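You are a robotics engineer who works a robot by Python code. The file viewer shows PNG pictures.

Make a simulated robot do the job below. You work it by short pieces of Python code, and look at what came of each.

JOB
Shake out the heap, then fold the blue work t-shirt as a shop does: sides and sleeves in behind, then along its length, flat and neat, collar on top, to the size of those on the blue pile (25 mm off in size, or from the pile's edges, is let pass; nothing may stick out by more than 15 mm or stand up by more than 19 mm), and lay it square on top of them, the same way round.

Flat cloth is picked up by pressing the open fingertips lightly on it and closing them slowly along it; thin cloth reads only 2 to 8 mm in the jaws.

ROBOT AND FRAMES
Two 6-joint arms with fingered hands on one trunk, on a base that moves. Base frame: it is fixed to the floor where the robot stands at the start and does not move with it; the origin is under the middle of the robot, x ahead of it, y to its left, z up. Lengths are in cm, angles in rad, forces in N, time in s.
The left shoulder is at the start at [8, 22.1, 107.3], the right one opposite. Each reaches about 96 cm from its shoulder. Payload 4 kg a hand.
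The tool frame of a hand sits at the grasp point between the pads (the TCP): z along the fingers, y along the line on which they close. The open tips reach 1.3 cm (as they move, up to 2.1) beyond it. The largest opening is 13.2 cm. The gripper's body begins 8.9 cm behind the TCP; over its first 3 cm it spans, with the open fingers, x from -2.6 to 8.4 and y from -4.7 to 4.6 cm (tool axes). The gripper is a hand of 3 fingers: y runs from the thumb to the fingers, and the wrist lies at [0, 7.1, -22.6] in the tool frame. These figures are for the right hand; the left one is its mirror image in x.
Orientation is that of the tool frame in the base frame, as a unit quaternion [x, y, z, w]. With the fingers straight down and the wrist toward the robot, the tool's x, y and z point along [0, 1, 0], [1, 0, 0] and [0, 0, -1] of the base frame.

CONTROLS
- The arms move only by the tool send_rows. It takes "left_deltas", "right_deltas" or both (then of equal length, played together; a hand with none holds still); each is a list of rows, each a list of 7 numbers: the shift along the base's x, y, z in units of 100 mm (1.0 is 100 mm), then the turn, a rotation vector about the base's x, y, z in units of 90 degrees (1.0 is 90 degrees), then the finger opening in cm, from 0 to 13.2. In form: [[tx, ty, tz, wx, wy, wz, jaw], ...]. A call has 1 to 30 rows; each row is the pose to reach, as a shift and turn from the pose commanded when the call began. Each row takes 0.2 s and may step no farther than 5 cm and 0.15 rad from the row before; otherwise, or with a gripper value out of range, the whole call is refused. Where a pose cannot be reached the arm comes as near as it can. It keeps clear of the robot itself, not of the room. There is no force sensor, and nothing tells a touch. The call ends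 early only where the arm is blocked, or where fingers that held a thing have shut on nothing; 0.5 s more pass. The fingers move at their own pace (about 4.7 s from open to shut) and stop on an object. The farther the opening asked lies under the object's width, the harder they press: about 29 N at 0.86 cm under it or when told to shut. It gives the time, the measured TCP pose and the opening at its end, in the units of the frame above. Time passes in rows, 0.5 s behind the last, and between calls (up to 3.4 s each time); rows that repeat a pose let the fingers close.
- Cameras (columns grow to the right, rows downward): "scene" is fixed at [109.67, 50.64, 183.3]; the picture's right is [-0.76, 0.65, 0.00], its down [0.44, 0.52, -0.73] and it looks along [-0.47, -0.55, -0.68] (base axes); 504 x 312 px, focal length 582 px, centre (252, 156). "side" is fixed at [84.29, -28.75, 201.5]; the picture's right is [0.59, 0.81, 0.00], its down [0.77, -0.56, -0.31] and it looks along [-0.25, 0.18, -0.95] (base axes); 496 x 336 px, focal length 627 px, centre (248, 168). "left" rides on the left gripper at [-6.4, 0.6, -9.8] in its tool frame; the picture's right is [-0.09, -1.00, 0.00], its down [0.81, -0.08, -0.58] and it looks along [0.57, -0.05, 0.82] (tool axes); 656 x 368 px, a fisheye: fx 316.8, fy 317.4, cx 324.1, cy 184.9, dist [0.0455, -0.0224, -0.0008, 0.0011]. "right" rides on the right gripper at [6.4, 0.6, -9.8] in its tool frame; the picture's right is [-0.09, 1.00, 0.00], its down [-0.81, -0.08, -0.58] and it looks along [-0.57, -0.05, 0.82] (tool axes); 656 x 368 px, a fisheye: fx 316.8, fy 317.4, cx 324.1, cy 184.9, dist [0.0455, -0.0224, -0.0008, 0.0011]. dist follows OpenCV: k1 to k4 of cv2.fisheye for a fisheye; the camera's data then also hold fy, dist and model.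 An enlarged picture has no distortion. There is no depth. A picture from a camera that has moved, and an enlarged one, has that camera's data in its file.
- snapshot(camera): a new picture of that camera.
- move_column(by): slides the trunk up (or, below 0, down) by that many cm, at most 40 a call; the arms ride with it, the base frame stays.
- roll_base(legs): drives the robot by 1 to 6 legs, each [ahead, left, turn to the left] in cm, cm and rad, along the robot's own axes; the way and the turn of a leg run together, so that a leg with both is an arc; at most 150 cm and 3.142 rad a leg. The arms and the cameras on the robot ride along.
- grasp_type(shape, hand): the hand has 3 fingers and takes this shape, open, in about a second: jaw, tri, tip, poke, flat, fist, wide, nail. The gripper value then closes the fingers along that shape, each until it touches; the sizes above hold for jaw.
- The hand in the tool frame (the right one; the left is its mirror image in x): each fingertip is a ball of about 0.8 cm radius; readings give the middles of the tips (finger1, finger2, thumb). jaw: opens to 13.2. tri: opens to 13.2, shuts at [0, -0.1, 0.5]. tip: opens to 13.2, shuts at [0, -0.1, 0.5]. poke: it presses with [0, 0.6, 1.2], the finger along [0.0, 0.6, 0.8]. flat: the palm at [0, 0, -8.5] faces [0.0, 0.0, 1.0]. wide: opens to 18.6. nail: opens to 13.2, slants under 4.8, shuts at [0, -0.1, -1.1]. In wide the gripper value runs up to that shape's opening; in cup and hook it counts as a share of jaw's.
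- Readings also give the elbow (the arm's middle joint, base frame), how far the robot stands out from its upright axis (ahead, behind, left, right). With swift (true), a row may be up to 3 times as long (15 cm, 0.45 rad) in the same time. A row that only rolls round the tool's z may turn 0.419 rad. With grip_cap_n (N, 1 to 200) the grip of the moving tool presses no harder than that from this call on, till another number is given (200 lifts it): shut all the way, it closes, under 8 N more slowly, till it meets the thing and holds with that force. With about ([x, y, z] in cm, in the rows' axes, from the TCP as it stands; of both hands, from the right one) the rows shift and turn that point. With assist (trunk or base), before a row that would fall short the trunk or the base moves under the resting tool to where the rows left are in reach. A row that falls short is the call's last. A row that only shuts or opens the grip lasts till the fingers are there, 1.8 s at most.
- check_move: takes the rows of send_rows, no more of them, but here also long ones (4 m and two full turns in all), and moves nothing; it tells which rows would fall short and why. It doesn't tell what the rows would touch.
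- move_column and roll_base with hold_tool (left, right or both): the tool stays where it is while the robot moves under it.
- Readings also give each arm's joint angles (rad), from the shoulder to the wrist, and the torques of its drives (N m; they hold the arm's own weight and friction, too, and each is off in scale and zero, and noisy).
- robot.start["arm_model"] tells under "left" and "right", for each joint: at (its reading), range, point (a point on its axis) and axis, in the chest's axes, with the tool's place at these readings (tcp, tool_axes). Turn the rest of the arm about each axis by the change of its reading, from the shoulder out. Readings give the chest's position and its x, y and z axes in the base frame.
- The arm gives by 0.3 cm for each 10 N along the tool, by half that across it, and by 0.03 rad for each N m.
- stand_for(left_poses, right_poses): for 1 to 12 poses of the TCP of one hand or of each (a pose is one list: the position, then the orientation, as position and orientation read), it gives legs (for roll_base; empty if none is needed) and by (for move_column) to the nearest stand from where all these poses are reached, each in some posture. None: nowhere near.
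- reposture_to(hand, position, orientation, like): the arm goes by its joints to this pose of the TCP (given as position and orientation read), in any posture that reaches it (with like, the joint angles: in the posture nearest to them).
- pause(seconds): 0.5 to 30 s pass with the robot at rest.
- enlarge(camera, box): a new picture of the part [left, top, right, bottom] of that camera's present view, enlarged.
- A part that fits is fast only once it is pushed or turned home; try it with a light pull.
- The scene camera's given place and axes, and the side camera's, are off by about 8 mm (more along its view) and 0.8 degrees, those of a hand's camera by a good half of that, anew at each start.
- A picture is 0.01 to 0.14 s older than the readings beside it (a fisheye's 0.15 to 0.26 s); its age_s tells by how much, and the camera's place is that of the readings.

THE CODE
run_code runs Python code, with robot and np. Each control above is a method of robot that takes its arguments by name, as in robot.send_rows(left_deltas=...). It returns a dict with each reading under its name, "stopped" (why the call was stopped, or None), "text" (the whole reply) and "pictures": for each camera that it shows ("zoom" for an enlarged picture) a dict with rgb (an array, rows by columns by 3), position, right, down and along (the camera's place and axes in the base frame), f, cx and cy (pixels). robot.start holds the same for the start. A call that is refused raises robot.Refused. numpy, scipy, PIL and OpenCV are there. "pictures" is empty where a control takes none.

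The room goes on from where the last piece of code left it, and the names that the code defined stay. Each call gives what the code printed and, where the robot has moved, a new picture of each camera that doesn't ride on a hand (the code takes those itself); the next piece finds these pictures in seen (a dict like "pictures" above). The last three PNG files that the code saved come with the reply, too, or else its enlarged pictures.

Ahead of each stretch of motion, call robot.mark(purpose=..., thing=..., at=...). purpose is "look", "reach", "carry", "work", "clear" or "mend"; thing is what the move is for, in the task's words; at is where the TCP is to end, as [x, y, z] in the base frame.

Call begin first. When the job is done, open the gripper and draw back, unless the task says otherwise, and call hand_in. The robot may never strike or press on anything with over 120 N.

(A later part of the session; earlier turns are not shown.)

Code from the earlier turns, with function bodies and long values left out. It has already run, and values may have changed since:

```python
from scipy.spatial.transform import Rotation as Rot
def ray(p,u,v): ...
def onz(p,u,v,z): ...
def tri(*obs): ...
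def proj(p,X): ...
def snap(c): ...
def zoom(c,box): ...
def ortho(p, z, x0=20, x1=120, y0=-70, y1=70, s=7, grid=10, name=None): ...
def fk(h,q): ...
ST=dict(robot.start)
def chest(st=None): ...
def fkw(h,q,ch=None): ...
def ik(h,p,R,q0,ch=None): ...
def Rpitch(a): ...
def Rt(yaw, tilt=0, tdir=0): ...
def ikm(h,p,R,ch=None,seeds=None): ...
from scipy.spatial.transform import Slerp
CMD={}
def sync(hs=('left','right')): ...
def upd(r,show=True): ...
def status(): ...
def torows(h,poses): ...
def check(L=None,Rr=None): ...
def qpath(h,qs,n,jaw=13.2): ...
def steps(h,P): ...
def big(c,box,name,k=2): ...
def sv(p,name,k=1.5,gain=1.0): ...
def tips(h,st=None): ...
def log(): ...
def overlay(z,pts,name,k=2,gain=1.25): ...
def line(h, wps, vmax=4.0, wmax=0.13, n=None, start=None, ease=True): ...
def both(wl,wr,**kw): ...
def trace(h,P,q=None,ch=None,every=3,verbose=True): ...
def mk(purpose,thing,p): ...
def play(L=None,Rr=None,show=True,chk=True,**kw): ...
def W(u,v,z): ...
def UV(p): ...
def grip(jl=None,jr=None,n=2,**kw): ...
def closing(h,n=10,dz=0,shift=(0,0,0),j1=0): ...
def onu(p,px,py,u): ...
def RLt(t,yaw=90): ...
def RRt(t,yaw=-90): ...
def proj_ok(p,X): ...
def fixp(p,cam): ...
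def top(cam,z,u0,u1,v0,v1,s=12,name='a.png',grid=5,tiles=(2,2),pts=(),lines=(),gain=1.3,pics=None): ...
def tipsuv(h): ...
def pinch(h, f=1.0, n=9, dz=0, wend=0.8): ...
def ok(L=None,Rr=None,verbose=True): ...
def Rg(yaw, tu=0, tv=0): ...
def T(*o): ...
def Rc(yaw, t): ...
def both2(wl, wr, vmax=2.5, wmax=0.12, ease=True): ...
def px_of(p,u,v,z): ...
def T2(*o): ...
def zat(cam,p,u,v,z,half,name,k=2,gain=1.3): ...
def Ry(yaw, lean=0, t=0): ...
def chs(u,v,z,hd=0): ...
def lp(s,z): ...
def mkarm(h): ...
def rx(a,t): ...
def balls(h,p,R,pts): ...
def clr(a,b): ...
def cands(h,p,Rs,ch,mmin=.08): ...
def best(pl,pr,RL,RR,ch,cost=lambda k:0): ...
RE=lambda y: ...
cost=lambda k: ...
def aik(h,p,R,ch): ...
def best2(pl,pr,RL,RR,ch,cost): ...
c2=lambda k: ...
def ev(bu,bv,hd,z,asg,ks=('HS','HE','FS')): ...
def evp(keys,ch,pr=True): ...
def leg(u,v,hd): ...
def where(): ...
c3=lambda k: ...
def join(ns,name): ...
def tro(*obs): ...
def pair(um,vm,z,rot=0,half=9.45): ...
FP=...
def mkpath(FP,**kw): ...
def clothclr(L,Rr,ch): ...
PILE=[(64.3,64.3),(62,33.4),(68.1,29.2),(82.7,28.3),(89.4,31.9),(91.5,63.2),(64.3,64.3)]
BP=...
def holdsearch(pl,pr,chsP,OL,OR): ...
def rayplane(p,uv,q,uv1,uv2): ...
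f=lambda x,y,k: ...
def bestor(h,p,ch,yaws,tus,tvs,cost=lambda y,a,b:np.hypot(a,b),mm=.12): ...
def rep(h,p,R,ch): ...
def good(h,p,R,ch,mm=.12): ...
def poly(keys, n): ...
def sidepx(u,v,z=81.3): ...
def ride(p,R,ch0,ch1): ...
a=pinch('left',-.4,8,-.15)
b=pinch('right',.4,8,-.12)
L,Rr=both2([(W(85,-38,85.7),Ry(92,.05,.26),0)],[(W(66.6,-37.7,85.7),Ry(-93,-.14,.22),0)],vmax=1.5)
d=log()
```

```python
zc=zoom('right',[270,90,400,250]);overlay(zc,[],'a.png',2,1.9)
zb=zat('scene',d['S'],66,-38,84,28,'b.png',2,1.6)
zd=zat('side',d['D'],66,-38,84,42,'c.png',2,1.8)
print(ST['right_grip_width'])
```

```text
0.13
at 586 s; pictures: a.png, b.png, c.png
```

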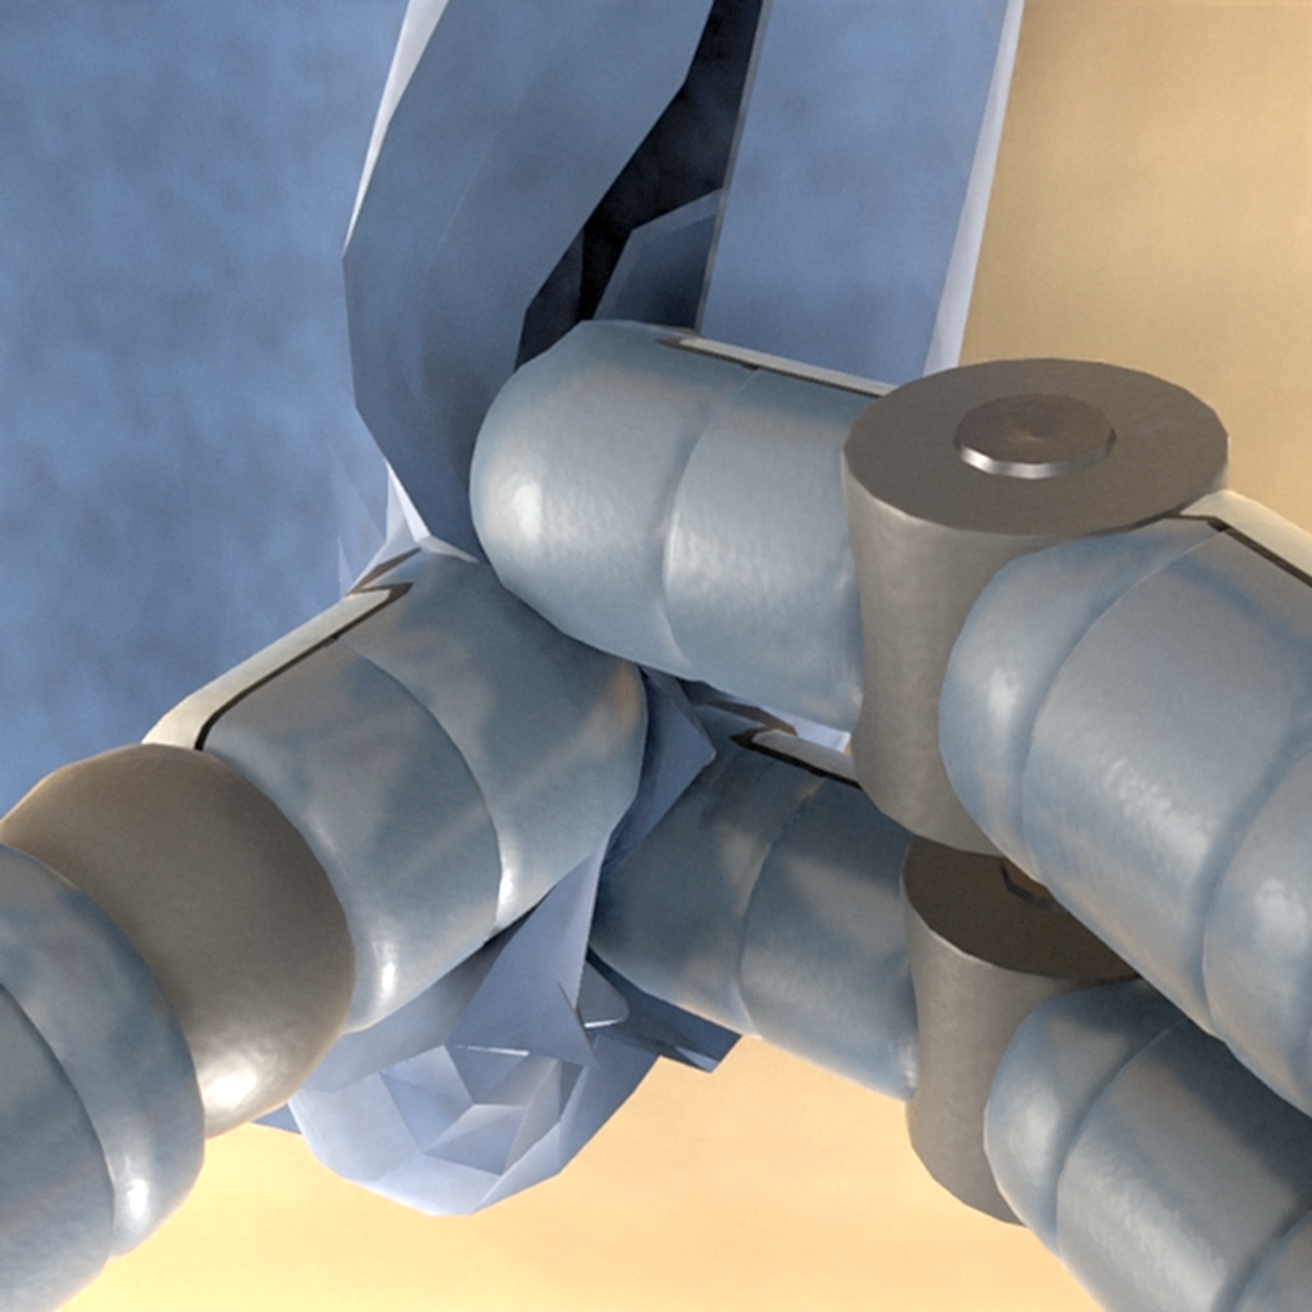

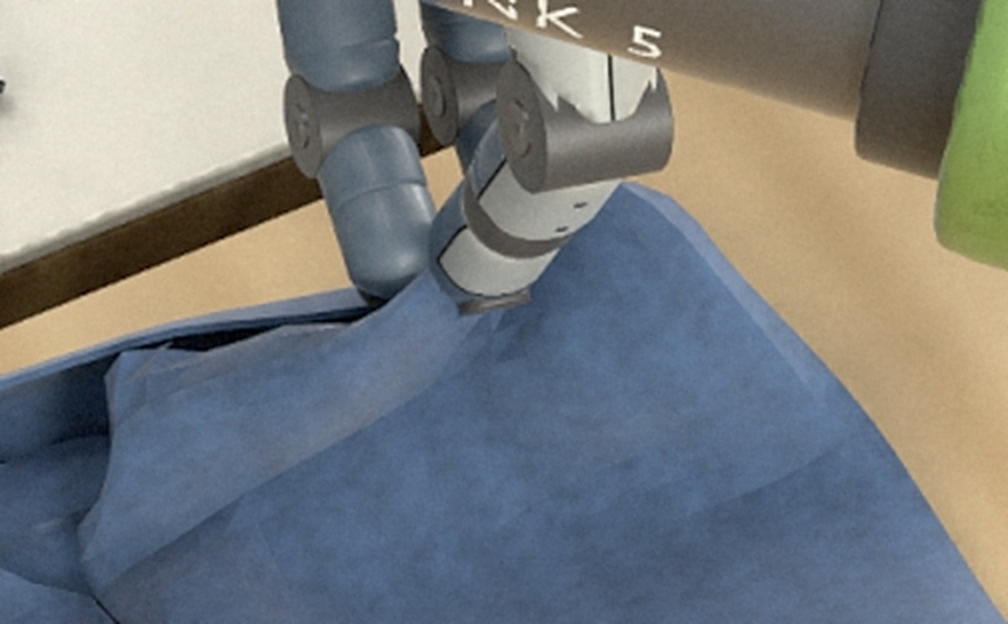

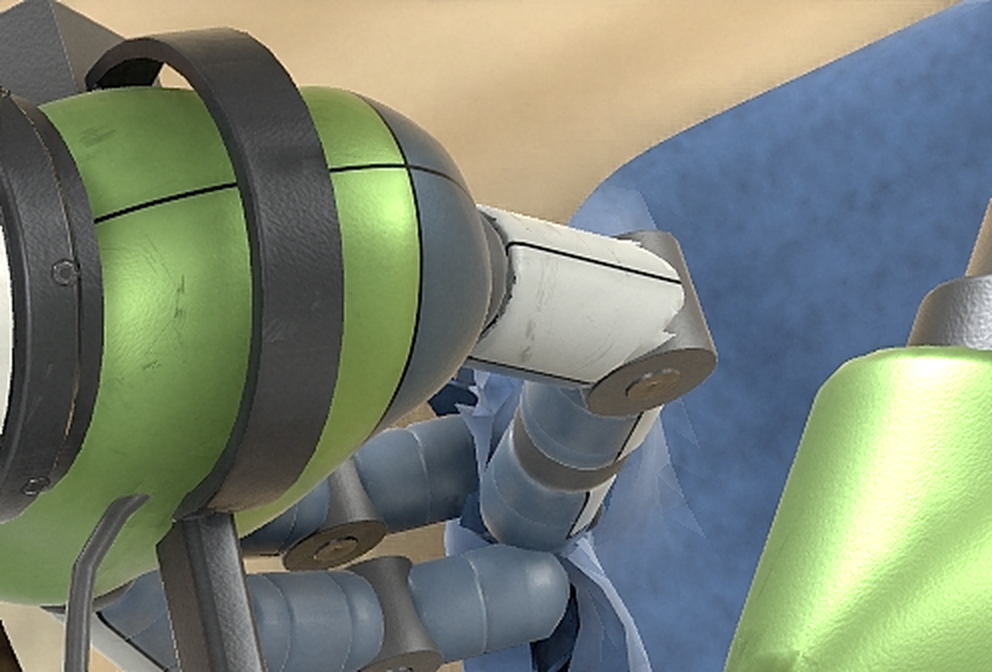

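```python
ch=chest()
KL=[tuple(CMD['left'][:2]),(W(85.1,-24,99),Ry(90,-.1,.48)),(W(85.3,-12.6,109.3),Ry(89,-.1,.6)),(W(85.3,-11,109.3),Ry(89,-.1,.6)),(W(85.5,2,97.5),Ry(89,-.1,.48)),(W(85.6,15.0,84.6),Ry(89,-.2,.28))]
KR=[tuple(CMD['right'][:2]),(W(66.7,-23.7,98.7),Ry(-86,-.33,.5)),(W(66.8,-12.3,108.8),Ry(-82,-.48,.6)),(W(66.8,-10.7,108.8),Ry(-82,-.5,.6)),(W(67.0,2.3,97.2),Ry(-85,-.58,.33)),(W(67.1,15.3,84.6),Ry(-90,-.56,.02))]
n=[8,6,2,8,10]
L=poly(KL,n);Rr=poly(KR,n)
print(evp([((a[0],a[1]),(b[0],b[1])) for a,b in zip(L[1::3]+L[-1:],Rr[1::3]+Rr[-1:])],ch))
print(ok(L,Rr))
```

```text
['m0.70/0.17 c4.5 e100/97', 'm0.59/0.20 c5.0 e99/97', 'm0.49/0.26 c5.7 e98/97', 'm0.35/0.32 c5.8 e98/98', 'm0.22/0.38 c5.9 e99/99', 'm0.20/0.44 c5.4 e98/98', 'm0.21/0.52 c4.6 e96/98', 'm0.20/0.61 c4.0 e96/98', 'm0.18/0.69 c3.6 e95/99', 'm0.15/0.77 c3.6 e95/100', 'm0.12/0.85 c4.2 e96/102', 'm0.10/0.77 c4.1 e96/105']
True
at 586 s; pictures: scene, side
```

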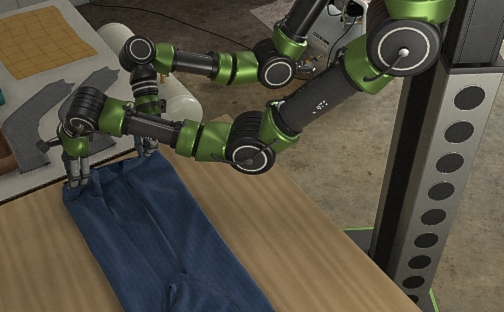

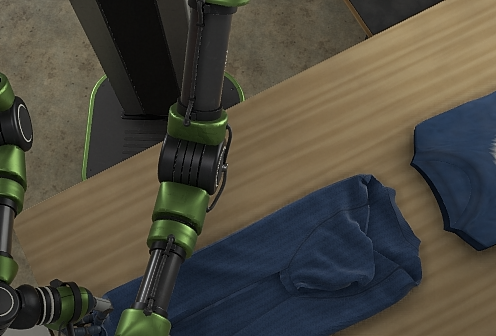

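```python
mk('work','hem of the blue t-shirt',W(85.6,15,84.6))
try: r=play(L,Rr,chk=False)
except RuntimeError as e: print(e)
d=log()
top('side',81.3,55,95,-22,30,s=20,name='a.png',gain=1.7,tiles=(2,2),grid=2);
top('scene',81.3,55,95,-22,20,s=20,name='b.png',gain=1.6,grid=2)
sv(d['L'],'d.png',1,1.3);sv(d['R'],'e.png',1,1.3);join(['d.png','e.png'],'c.png')
```

```text
left [86.75, 4.04, 84.62] w 0.35 q [ 0.93  0.32  0.    1.59  0.99 -1.91  1.4 ] cmd [86.81  4.04 84.6 ]
right [68.41, 6.58, 84.58] w 0.14 q [-1.01  0.7   0.    0.84  1.24 -1.09  1.68] cmd [68.5   6.68 84.6 ]
t 594.6 chest [15.47, -9.8, 131.04] base [15.06, -9.82, -0.661]
at 596 s; pictures: scene, side, a.png, b.png, c.png
```

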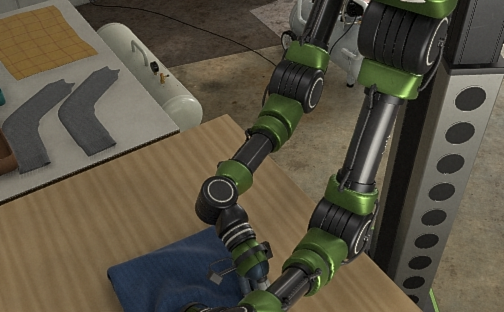

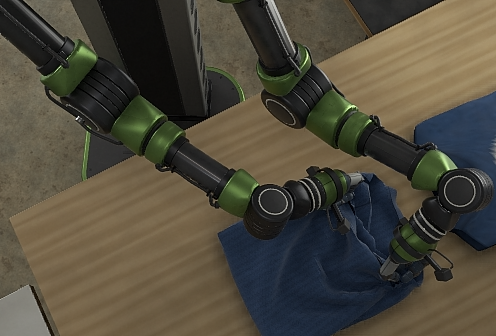

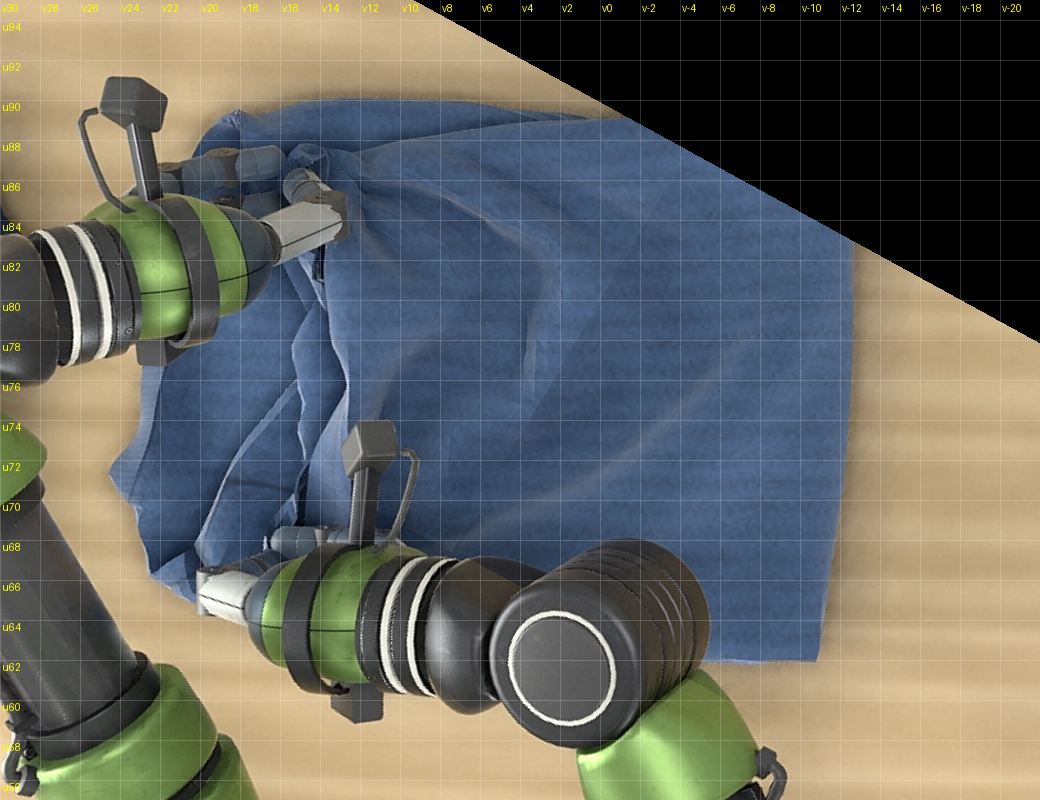

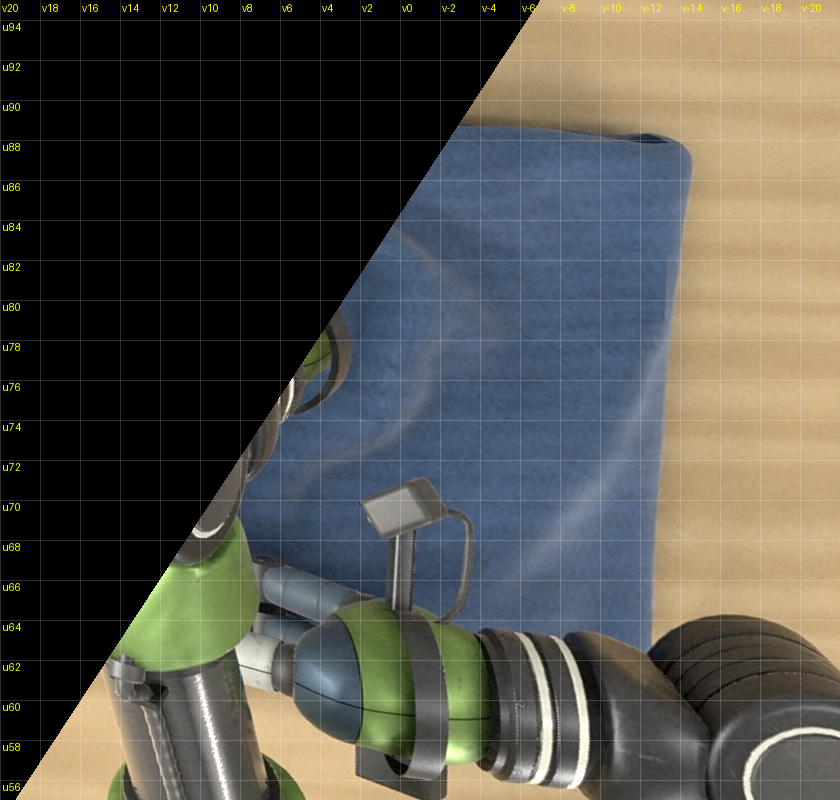

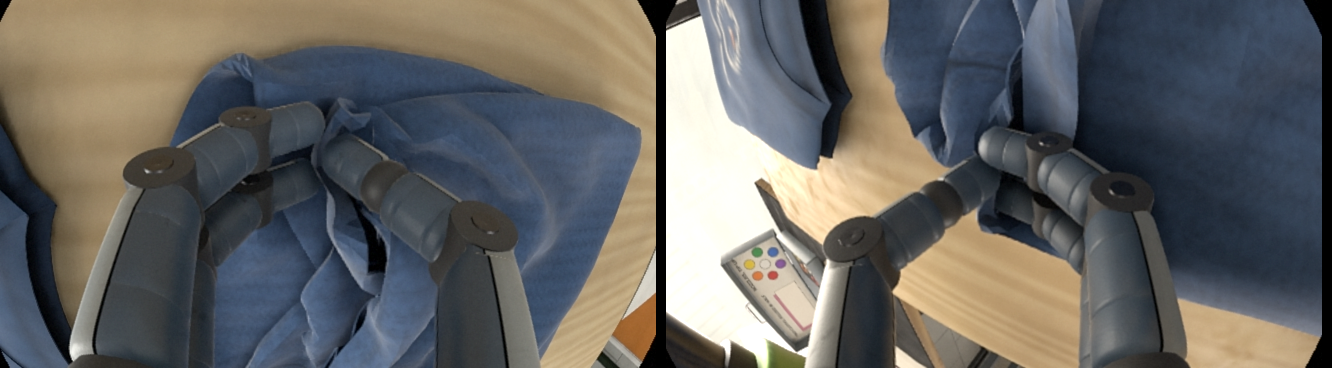

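```python
Rl=Ry(89,-.15,.25);Rr_=Ry(-90,-.52,.02)
pl=W(85.8,16.3,83.2);pr=W(67.3,16.4,83.1)
L,Rr=both2([(pl,Rl,0)],[(pr,Rr_,0)],vmax=.8,ease=False)
def relrows(p,R,sg,ws,adv):
    # open with the trailing tip still (sg=+1: thumb trails), then stroke on by adv
    o=[(p+sg*R[:,1]*w/2,R,w) for w in ws];o.append(o[-1])
    for t in (.33,.66,1): o.append((o[len(ws)][0]+adv*t,R,ws[-1]))
    return o
a=relrows(pl,Rl,1,[.7,1.4,2.0],W(0,2.4,0));b=relrows(pr,Rr_,-1,[.7,1.4,2.0],W(0,2.4,0))
a=[(np.array([p[0],p[1],max(p[2],83.15)]),R,w) for p,R,w in a]
print([UV(x[0]).round(1) for x in a[-1:]+b[-1:]])
a2=line('left',[(a[-1][0]+W(0,.5,4),Rl,2.2),(W(85.5,8,93),Ry(89,-.15,.38),3.5)],start=list(a[-1]),n=10)
b2=line('right',[(b[-1][0]+W(0,.5,4),Rr_,2.2),(W(66.5,8,93),Ry(-88,-.5,.22),3.5)],start=list(b[-1]),n=10)
LL=L+a+a2;RR=Rr+b+b2
print(len(LL),len(RR),evp([((x[0],x[1]),(y[0],y[1])) for x,y in zip(LL[::2],RR[::2])],ch),ok(LL,RR))
```

```text
[array([85.8, 19.7, 83.2]), array([67.3, 19.7, 83.6])]
['left hand would fall short: row 15, 16 (row 15: the arm would meet the other arm; short by 1.2 cm and 0.017 rad; another posture of the arm reaches the last pose; with as', 'right hand would fall short: row 13, 14, 15 (row 13: the arm would meet the other arm; short by 0.6 cm and 0.0 rad; another posture of the arm reaches the last pose; with']
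20 20 ['m0.10/0.73 c3.8 e96/105', 'm0.10/0.63 c3.5 e97/107', 'm0.10/0.62 c3.1 e97/107', 'm0.09/0.61 c3.0 e97/107', 'm0.08/0.51 c2.7 e97/109', 'm0.05/0.50 c2.1 e97/109', 'm0.00/0.68 c1.0 e98/108', 'm-0.00/0.79 c0.8 e97/106', 'm0.03/0.84 c1.4 e97/103', 'm0.10/0.76 c2.1 e96/100'] False
at 600 s; pictures: scene, side
```

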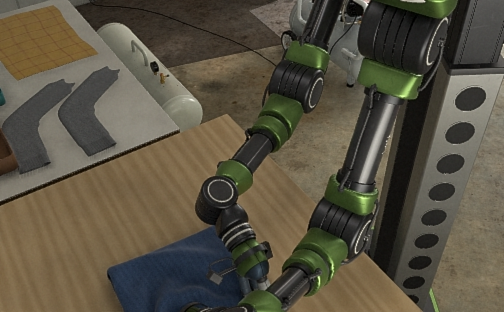

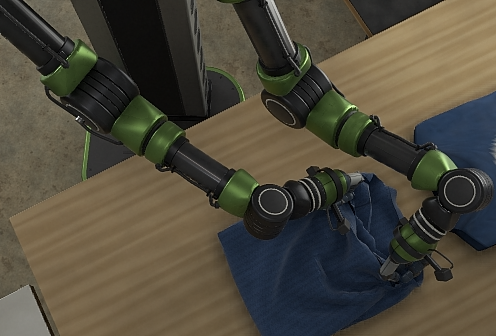

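```python
Rl=Ry(89,-.18,.27);Rr_=Ry(-90,-.56,.0)
pl=W(85.8,16.4,83.25);pr=W(67.3,16.3,83.1)
L,Rr=both2([(pl,Rl,0)],[(pr,Rr_,0)],vmax=.8,ease=False)
a=relrows(pl,Rl,1,[.7,1.4,2.0],W(0,2.3,0));b=relrows(pr,Rr_,-1,[.7,1.4,1.8],W(0,1.7,0))
a=[(np.array([p[0],p[1],max(p[2],83.2)]),R,w) for p,R,w in a]
a2,b2=None,None
sav={h:list(CMD[h]) for h in CMD}
CMD['left']=list(a[-1]);CMD['right']=list(b[-1])
a2,b2=both2([(a[-1][0]+W(0,0,3),Ry(89,-.2,.33),2.2),(W(85.5,8,91),Ry(88,-.1,.38),3.2),(W(84.6,-9.5,88),Ry(86,.15,.25),4.0)],
            [(b[-1][0]+W(0,-1.5,3),Ry(-90,-.6,.03),1.8),(W(66.8,5,91),Ry(-90,-.5,.2),3.2),(W(66.6,-8.5,88),Ry(-94,-.25,.15),4.0)],vmax=3.5)
for h in sav: CMD[h]=sav[h]
LL=L+a+a2;RR=Rr+b+b2
print(len(LL),len(RR),evp([((x[0],x[1]),(y[0],y[1])) for x,y in zip(LL[::2],RR[::2])],ch),ok(LL,RR))
```

```text
24 24 ['m0.10/0.71 c4.2 e96/105', 'm0.11/0.59 c4.4 e97/107', 'm0.10/0.58 c4.1 e97/107', 'm0.10/0.58 c4.0 e97/107', 'm0.08/0.50 c3.9 e97/109', 'm0.06/0.58 c3.9 e97/108', 'm0.05/0.86 c4.9 e97/104', 'm0.08/0.81 c4.8 e96/101', 'm0.15/0.72 c5.1 e95/99', 'm0.18/0.63 c5.0 e95/98', 'm0.21/0.56 c4.4 e96/98', 'm0.26/0.51 c3.0 e96/98'] True
at 603 s; pictures: scene, side
```

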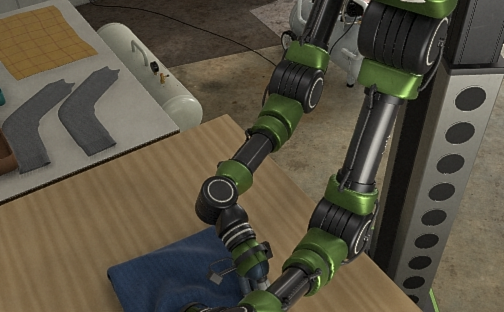

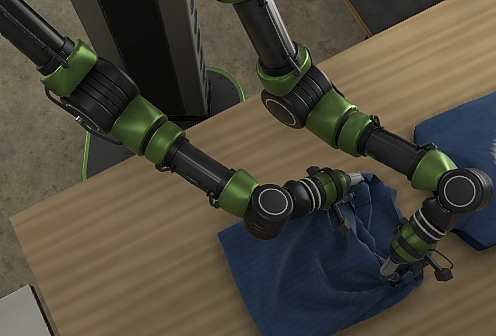

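```python
mk('work','hem of the blue t-shirt',pl)
try: r=play(L+a,Rr+b,chk=False,show=False)
except RuntimeError as e: print(e)
mk('reach','fold of the blue t-shirt',W(84.6,-9.5,82))
r=play(a2,b2,chk=False)
d=log()
top('side',81.5,55,95,-22,30,s=22,name='a.png',gain=1.7,tiles=(2,2),grid=2);
sv(d['L'],'b.png',2,1.3);sv(d['R'],'c.png',2,1.3)
```

```text
left [82.63, -20.14, 88.02] w 3.72 q [ 0.26  0.31  0.    1.8   0.5  -1.74  1.87] cmd [ 82.72 -20.14  88.  ]
right [64.91, -16.94, 87.96] w 3.79 q [-0.73  0.4   0.    1.57  0.86 -1.5   1.94] cmd [ 64.99 -16.87  88.  ]
t 609.3 chest [15.44, -9.93, 131.04] base [15.06, -9.82, -0.661]
at 609 s; pictures: scene, side, a.png, b.png, c.png
```

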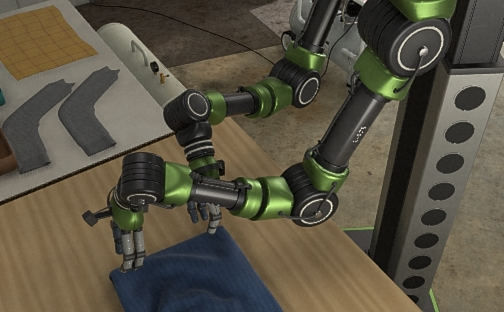

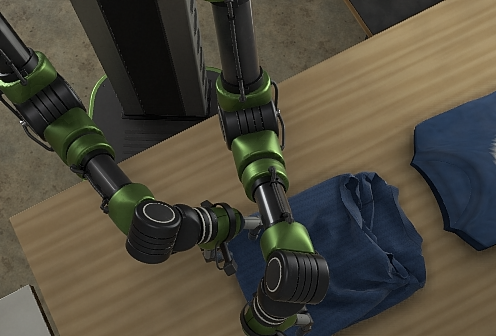

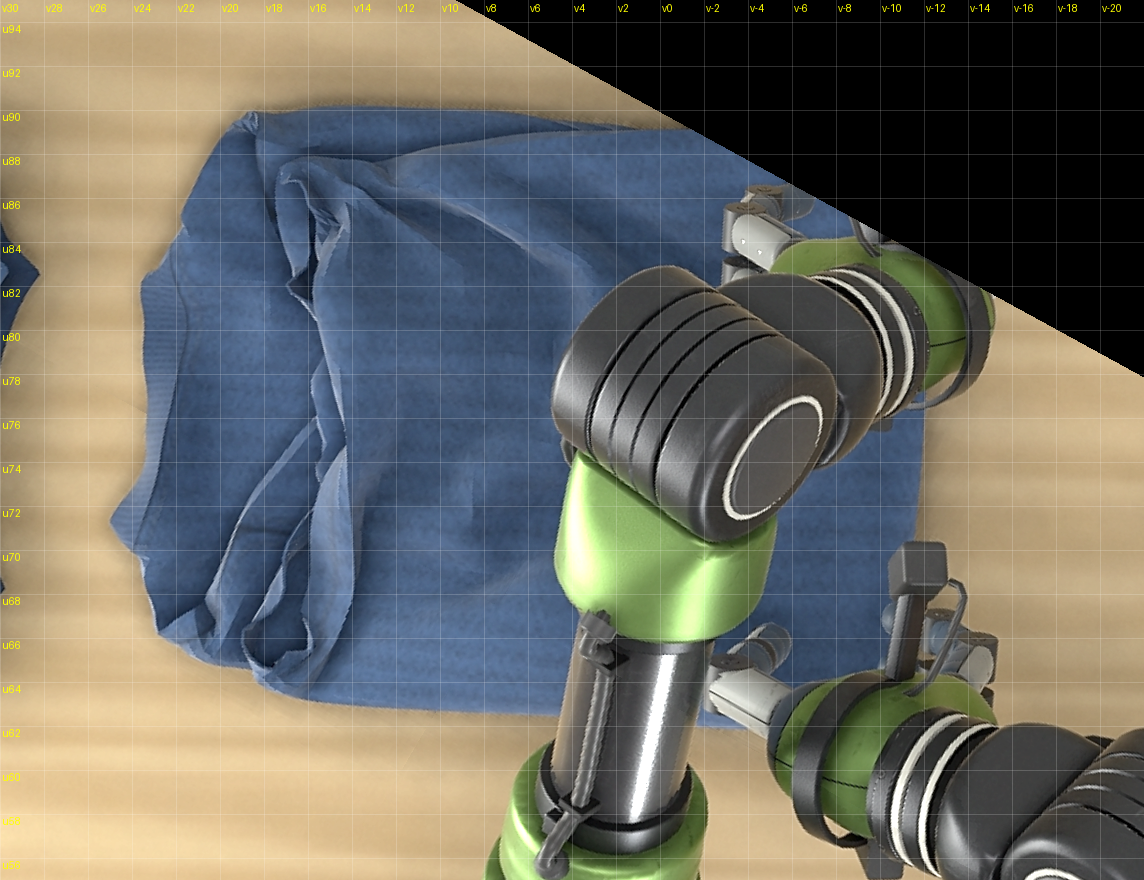

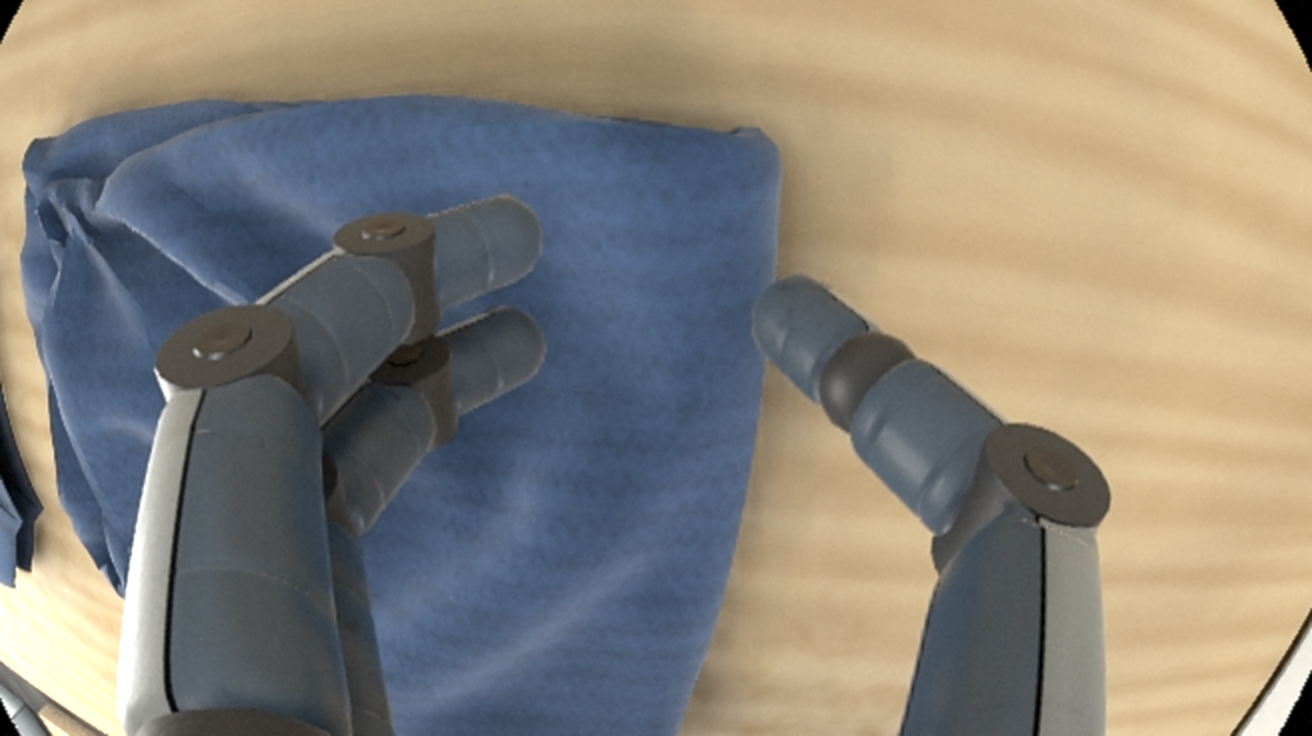

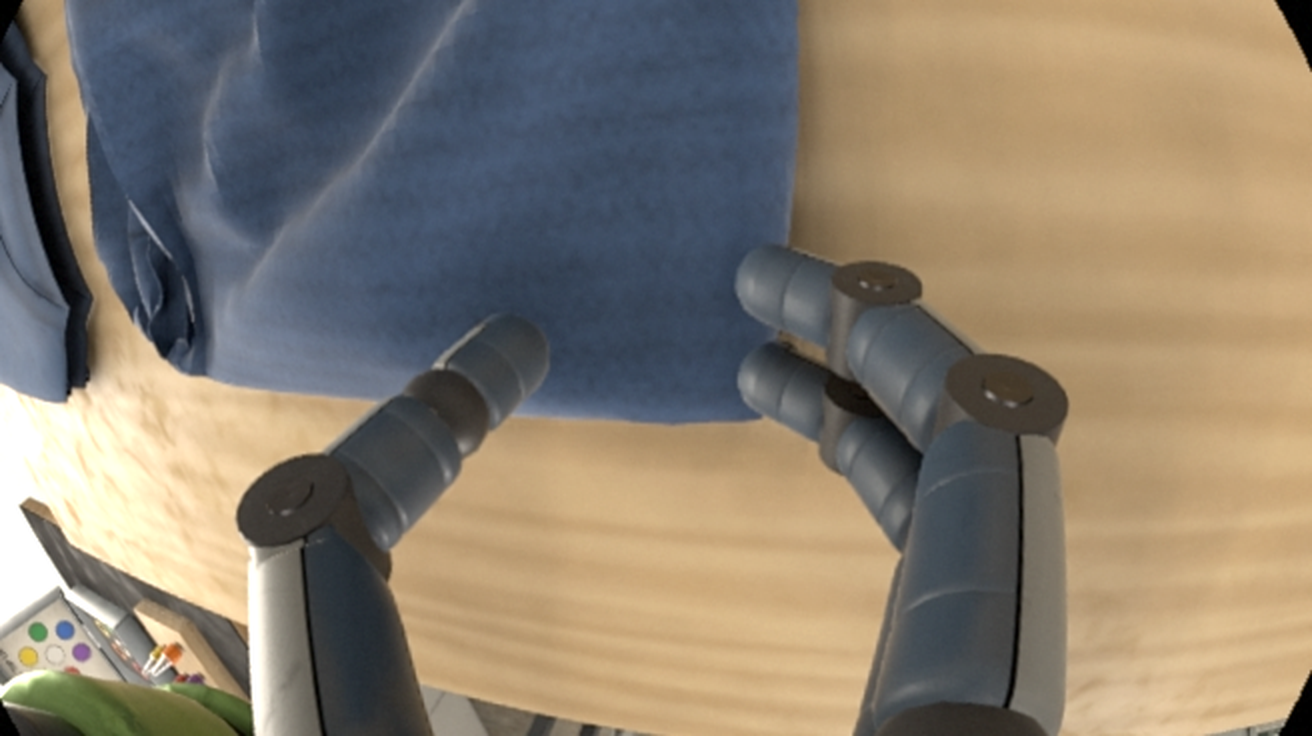

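```python
top('left',81.0,74,94,-18,2,s=30,name='a.png',pics=[d['L']],grid=2,gain=1.3)
top('right',81.0,58,78,-18,2,s=30,name='b.png',pics=[d['R']],grid=2,gain=1.3)
join(['a.png','b.png'],'c.png')
top('side',83.0,55,97,22,62,s=20,name='a.png',gain=1.7,tiles=(2,2),grid=2,lines=[PILE+PILE[:1]]);
zat('scene',d['S'],76,5,82,90,'b.png',2,1.6);
print(FP); print(BP)
```

```text
[(75.8, 12, 101, -1.5, (90, -0.1, 0.25), (-90, -0.45, 0.25)), (75.2, 21.5, 110.5, -2, (90, -0.2, 0.3), (-90, -0.45, 0.12)), (74.9, 27, 114.2, -3, (89, -0.3, 0.35), (-91, -0.5, 0.05)), (75.2, 32.5, 113.8, -4, (88, -0.3, 0.42), (-92, -0.6, 0)), (75.9, 39.5, 107.4, -4.3, (87, -0.3, 0.45), (-93, -0.7, 0)), (76.7, 48, 98.4, -4.3, (86, -0.25, 0.42), (-94, -0.72, 0)), (77.4, 55.5, 90.6, -4.3, (86, -0.12, 0.3), (-94, -0.65, 0.03))]
[(77.3, 55, 92.5, -4, (86, -0.14, 0.32), (-94, -0.65, 0.03)), (76.8, 45, 103, -3.5, (87, -0.27, 0.44), (-93, -0.72, 0)), (76.4, 35, 113.8, -2.5, (88, -0.3, 0.44), (-92, -0.62, 0)), (76.4, 29, 117.2, -1.5, (89, -0.3, 0.38), (-91, -0.52, 0.04)), (76.5, 23, 116.2, -1, (90, -0.24, 0.34), (-90, -0.46, 0.1)), (76.5, 14, 106.5, -1, (90, -0.12, 0.28), (-90, -0.45, 0.22)), (76.4, 4, 95.5, -1, (90, -0.1, 0.28), (-90, -0.4, 0.36)), (76.3, -4.5, 86.5, -1, (90, -0.1, 0.32), (-90, -0.3, 0.36))]
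at 609 s; pictures: c.png, a.png, b.png
```

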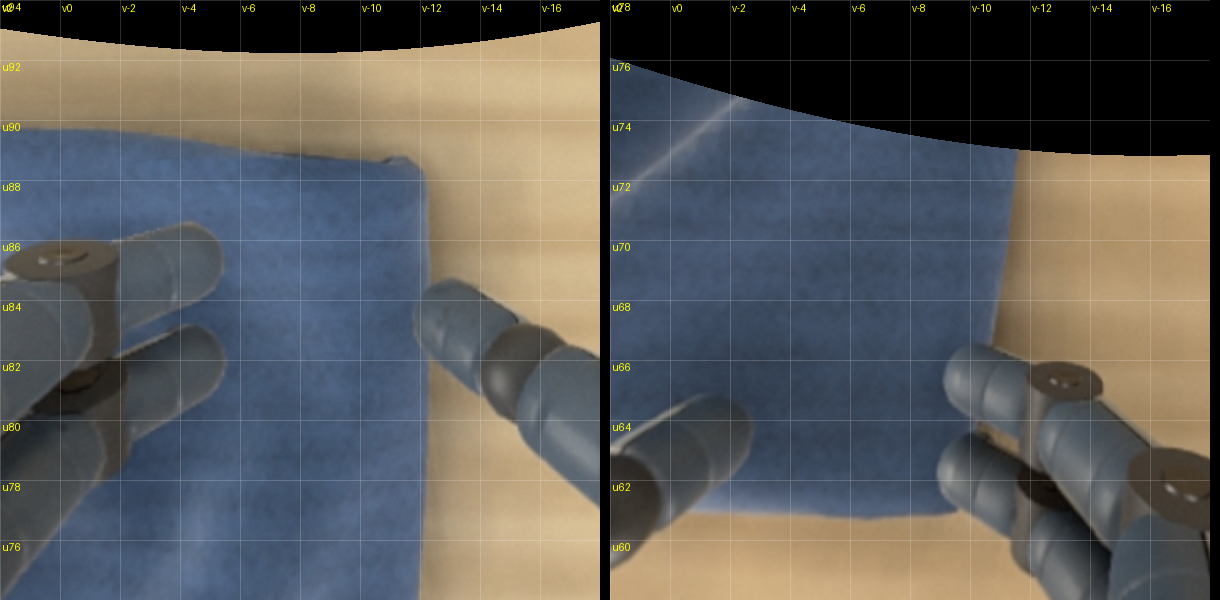

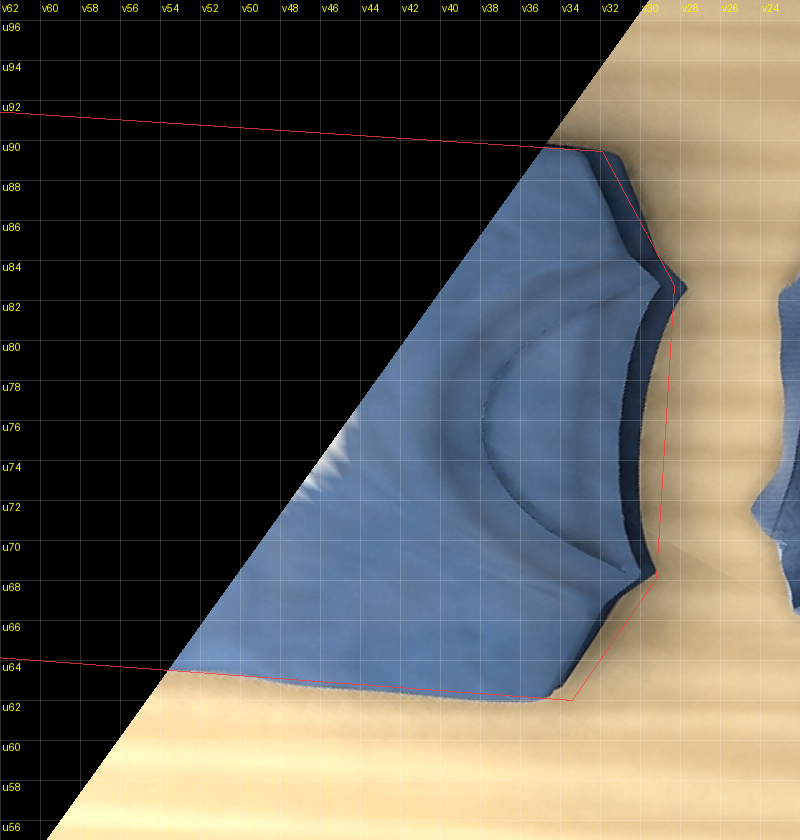

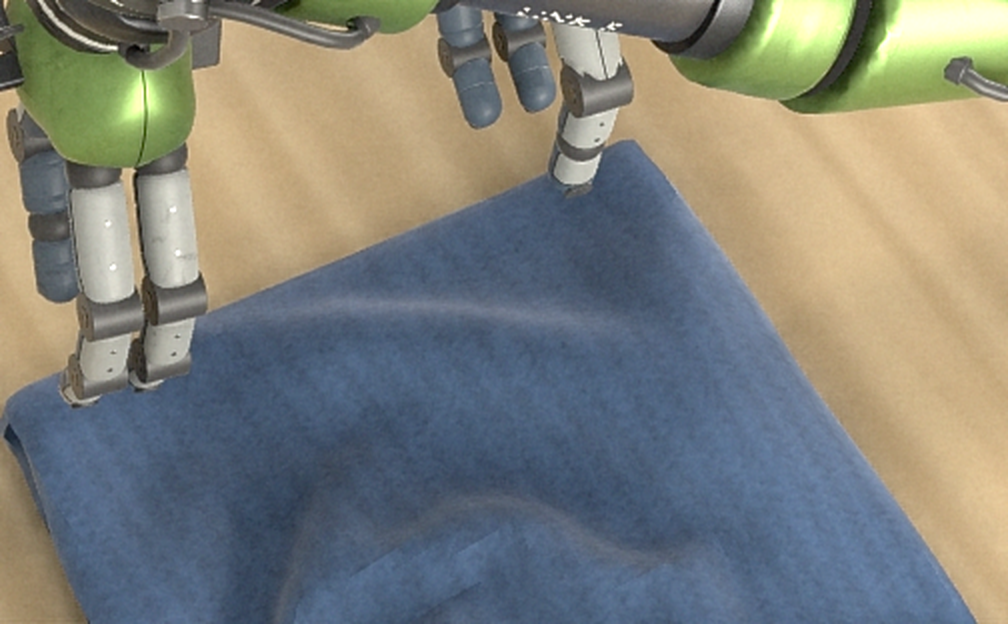

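```python
ch=chest()
G0=((W(84.4,-10.55,81.85),Ry(86,.2,.16)),(W(66.1,-8.9,81.85),Ry(-94,-.22,.12)))
G1=((W(84.4,-10.2,81.85),Ry(86,.3,.16)),(W(66.1,-8.6,81.85),Ry(-94,-.33,.12)))
print(evp([G0,G1],ch))
S0=(16.2,-7.8,131,-30.6);S1=(21.5,14.6,131,11)
chsP=[chs(*(np.array(S0)+(np.array(S1)-np.array(S0))*t)) for t in np.linspace(0,1,5)]
OL=[(88,l,t) for l in(-.2,-.1,0,.1) for t in(.2,.3,.4)];OR=[(-92,l,t) for l in(-.3,-.4,-.5) for t in(.1,.2,.3,.4)]
for vm,z in[(0,90),(4,91),(8,91.5),(12,91.5)]:
    pl,pr=pair(75.3,vm,z,-4.5,9.2);print(vm,holdsearch(pl,pr,chsP,OL,OR)[:2])
c1=chs(*S1)
OL=[(88,l,t) for l in(-.3,-.2,-.1,0) for t in(.2,.3,.4,.5)];OR=[(-92,l,t) for l in(-.3,-.4,-.5,-.6,-.7) for t in(0,.1,.2,.3)]
for um,vm,z in[(75.3,18,91.5),(75.3,28,92.5),(75.5,38,94),(76,47,94),(77,55,91.5),(77.8,61,87.5),(77.8,63.5,85.5)]:
    pl,pr=pair(um,vm,z,-3,9.2);print(vm,holdsearch(pl,pr,[c1],OL,OR)[:3])
```

```text
['m0.36/0.58 c3.4 e96/97', 'm0.34/0.60 c3.4 e96/97']
0 [(4.99, 0.2, 5.2, (88, -0.2, 0.4), (-92, -0.5, 0.4)), (4.79, 0.2, 4.8, (88, -0.2, 0.3), (-92, -0.5, 0.4))]
4 [(4.14, 0.21, 4.1, (88, -0.2, 0.4), (-92, -0.5, 0.2)), (3.9, 0.16, 4.2, (88, -0.2, 0.4), (-92, -0.5, 0.1))]
8 [(3.21, 0.16, 3.2, (88, -0.2, 0.4), (-92, -0.5, 0.1)), (2.81, 0.16, 2.8, (88, -0.2, 0.4), (-92, -0.5, 0.2))]
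12 [(2.22, 0.1, 2.2, (88, -0.2, 0.4), (-92, -0.5, 0.1)), (1.81, 0.1, 1.8, (88, -0.2, 0.4), (-92, -0.5, 0.2))]
18 [(9.06, 0.37, 9.1, (88, -0.3, 0.2), (-92, -0.7, 0.2)), (8.63, 0.35, 9.9, (88, -0.3, 0.2), (-92, -0.7, 0.3)), (8.63, 0.35, 9.2, (88, -0.2, 0.2), (-92, -0.7, 0.3))]
28 [(8.13, 0.38, 8.1, (88, -0.3, 0.4), (-92, -0.7, 0.3)), (8.06, 0.32, 8.7, (88, -0.3, 0.3), (-92, -0.7, 0.3)), (8.06, 0.32, 8.2, (88, -0.3, 0.3), (-92, -0.7, 0.2))]
38 [(6.22, 0.28, 6.2, (88, -0.3, 0.5), (-92, -0.7, 0.2)), (6.08, 0.28, 6.1, (88, -0.3, 0.5), (-92, -0.7, 0.3)), (5.98, 0.28, 6.0, (88, -0.3, 0.5), (-92, -0.7, 0.1))]
47 [(4.54, 0.19, 4.5, (88, -0.2, 0.5), (-92, -0.7, 0)), (4.53, 0.18, 5.2, (88, -0.3, 0.5), (-92, -0.7, 0)), (4.53, 0.18, 4.9, (88, -0.3, 0.5), (-92, -0.7, 0.1))]
55 [(4.08, 0.16, 4.6, (88, -0.2, 0.5), (-92, -0.7, 0)), (4.08, 0.16, 4.2, (88, -0.2, 0.5), (-92, -0.7, 0.1)), (3.79, 0.16, 3.8, (88, -0.2, 0.5), (-92, -0.6, 0))]
61 [(5.09, 0.2, 5.1, (88, -0.2, 0.5), (-92, -0.7, 0.1)), (4.86, 0.2, 4.9, (88, -0.2, 0.5), (-92, -0.7, 0.2)), (4.78, 0.19, 4.8, (88, -0.1, 0.4), (-92, -0.7, 0.1))]
63.5 [(5.98, 0.24, 6.0, (88, -0.2, 0.5), (-92, -0.7, 0.3)), (5.86, 0.24, 5.9, (88, -0.1, 0.4), (-92, -0.7, 0.3)), (5.85, 0.23, 7.3, (88, -0.3, 0.5), (-92, -0.7, 0.3))]
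at 609 s; pictures: none, as the robot has not moved
```

```python
mk('reach','fold of the blue t-shirt',G0[0][0])
L,Rr=both2([(W(84.4,-10.55,84.5),G0[0][1],4.0),(G0[0][0],G0[0][1],4.0)],[(W(66.1,-8.9,84.5),G0[1][1],4.0),(G0[1][0],G0[1][1],4.0)],vmax=1.5)
r=play(L,Rr)
print(tipsuv('left'),tipsuv('right'))
d=log()
sv(d['L'],'a.png',1,1.3);sv(d['R'],'b.png',1,1.3);join(['a.png','b.png'],'c.png')
```

```text
left [82.31, -21.25, 82.09] w 3.85 q [ 0.22  0.32  0.    1.62  0.45 -1.65  1.86] cmd [ 82.38 -21.16  81.85]
right [64.35, -17.31, 82.1] w 3.95 q [-0.74  0.38  0.    1.44  0.84 -1.44  1.85] cmd [ 64.44 -17.2   81.85]
t 611.5 chest [15.3, -9.95, 131.05] base [15.06, -9.83, -0.661]
[[ 85.75  -7.9   82.39]
 [ 83.35  -7.73  81.93]
 [ 84.25 -13.32  81.09]] [[ 67.1  -11.69  81.09]
 [ 64.76 -11.47  81.  ]
 [ 66.3   -6.09  82.31]]
at 612 s; pictures: scene, side, c.png
```

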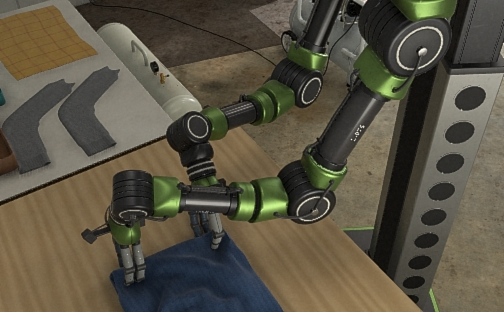

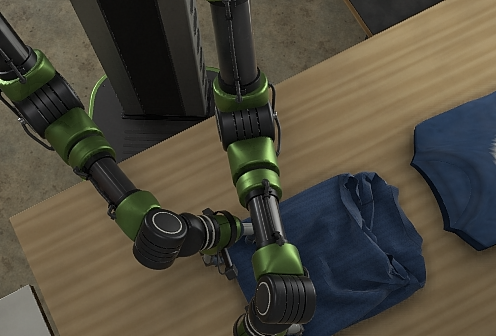

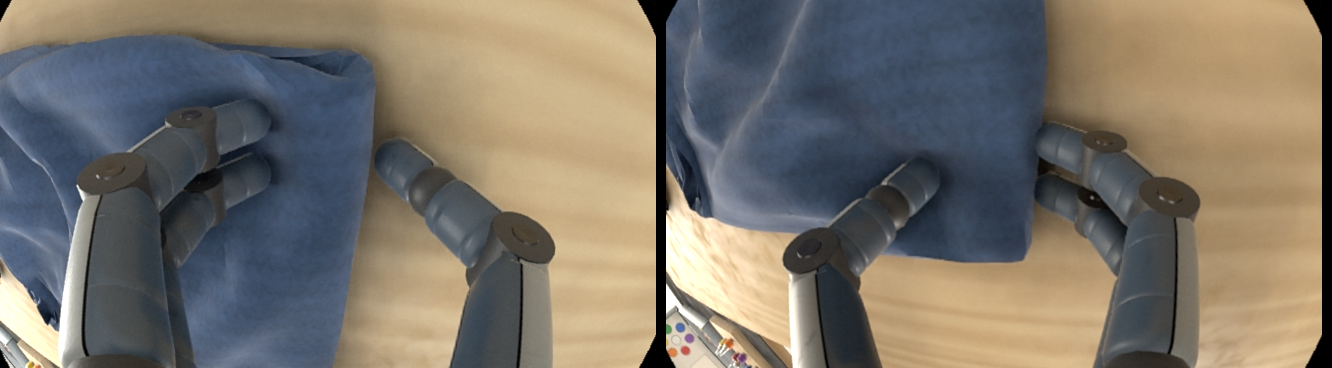

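```python
mk('carry','folded blue t-shirt',W(84.5,-7.5,84.8))
def closerows(p0,R0,R1,adv,n=9):
    s=Slerp([0,1],Rot.from_matrix([R0,R1]));o=[]
    for i in range(n):
        w=4.0*(1-(i+1)/n);t=min(1,(4-w)/2.6);o.append((p0+adv*t,s(t).as_matrix(),w))
    return o+[o[-1]]*2
a=closerows(G0[0][0],G0[0][1],Ry(86,.31,.16),W(.06,.8,-.05));b=closerows(G0[1][0],G0[1][1],Ry(-94,-.33,.12),W(.06,.8,-.05))
r=play(a,b,chk=False)
L,Rr=both2([(W(84.6,-7.6,84.8),Ry(86,.2,.22),0)],[(W(66.3,-5.95,84.8),Ry(-94,-.38,.2),0)],vmax=1.2)
try: r=play(L,Rr,chk=False)
except RuntimeError as e: print(e)
d=log()
sv(d['L'],'a.png',2,1.3);sv(d['R'],'b.png',2,1.3)
zat('scene',d['S'],76,-5,83,80,'c.png',2,1.6);
```

```text
left [82.43, -20.45, 82.0] w 1.51 q [ 0.18  0.33  0.    1.61  0.33 -1.68  1.87] cmd [ 82.54 -20.37  81.8 ]
right [64.48, -16.51, 81.85] w 1.37 q [-0.71  0.37  0.    1.42  0.96 -1.4   1.8 ] cmd [ 64.6  -16.41  81.8 ]
t 614.6 chest [15.33, -9.96, 131.04] base [15.06, -9.82, -0.661]
left [82.87, -18.3, 84.87] w 1.29 q [ 0.27  0.29  0.    1.74  0.45 -1.71  1.82] cmd [ 82.96 -18.25  84.8 ]
right [64.89, -14.33, 84.73] w 1.27 q [-0.74  0.34  0.    1.52  0.98 -1.34  1.8 ] cmd [ 65.01 -14.3   84.8 ]
t 616.5 chest [15.41, -9.93, 131.03] base [15.06, -9.82, -0.661]
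at 617 s; pictures: scene, side, a.png, b.png, c.png
```

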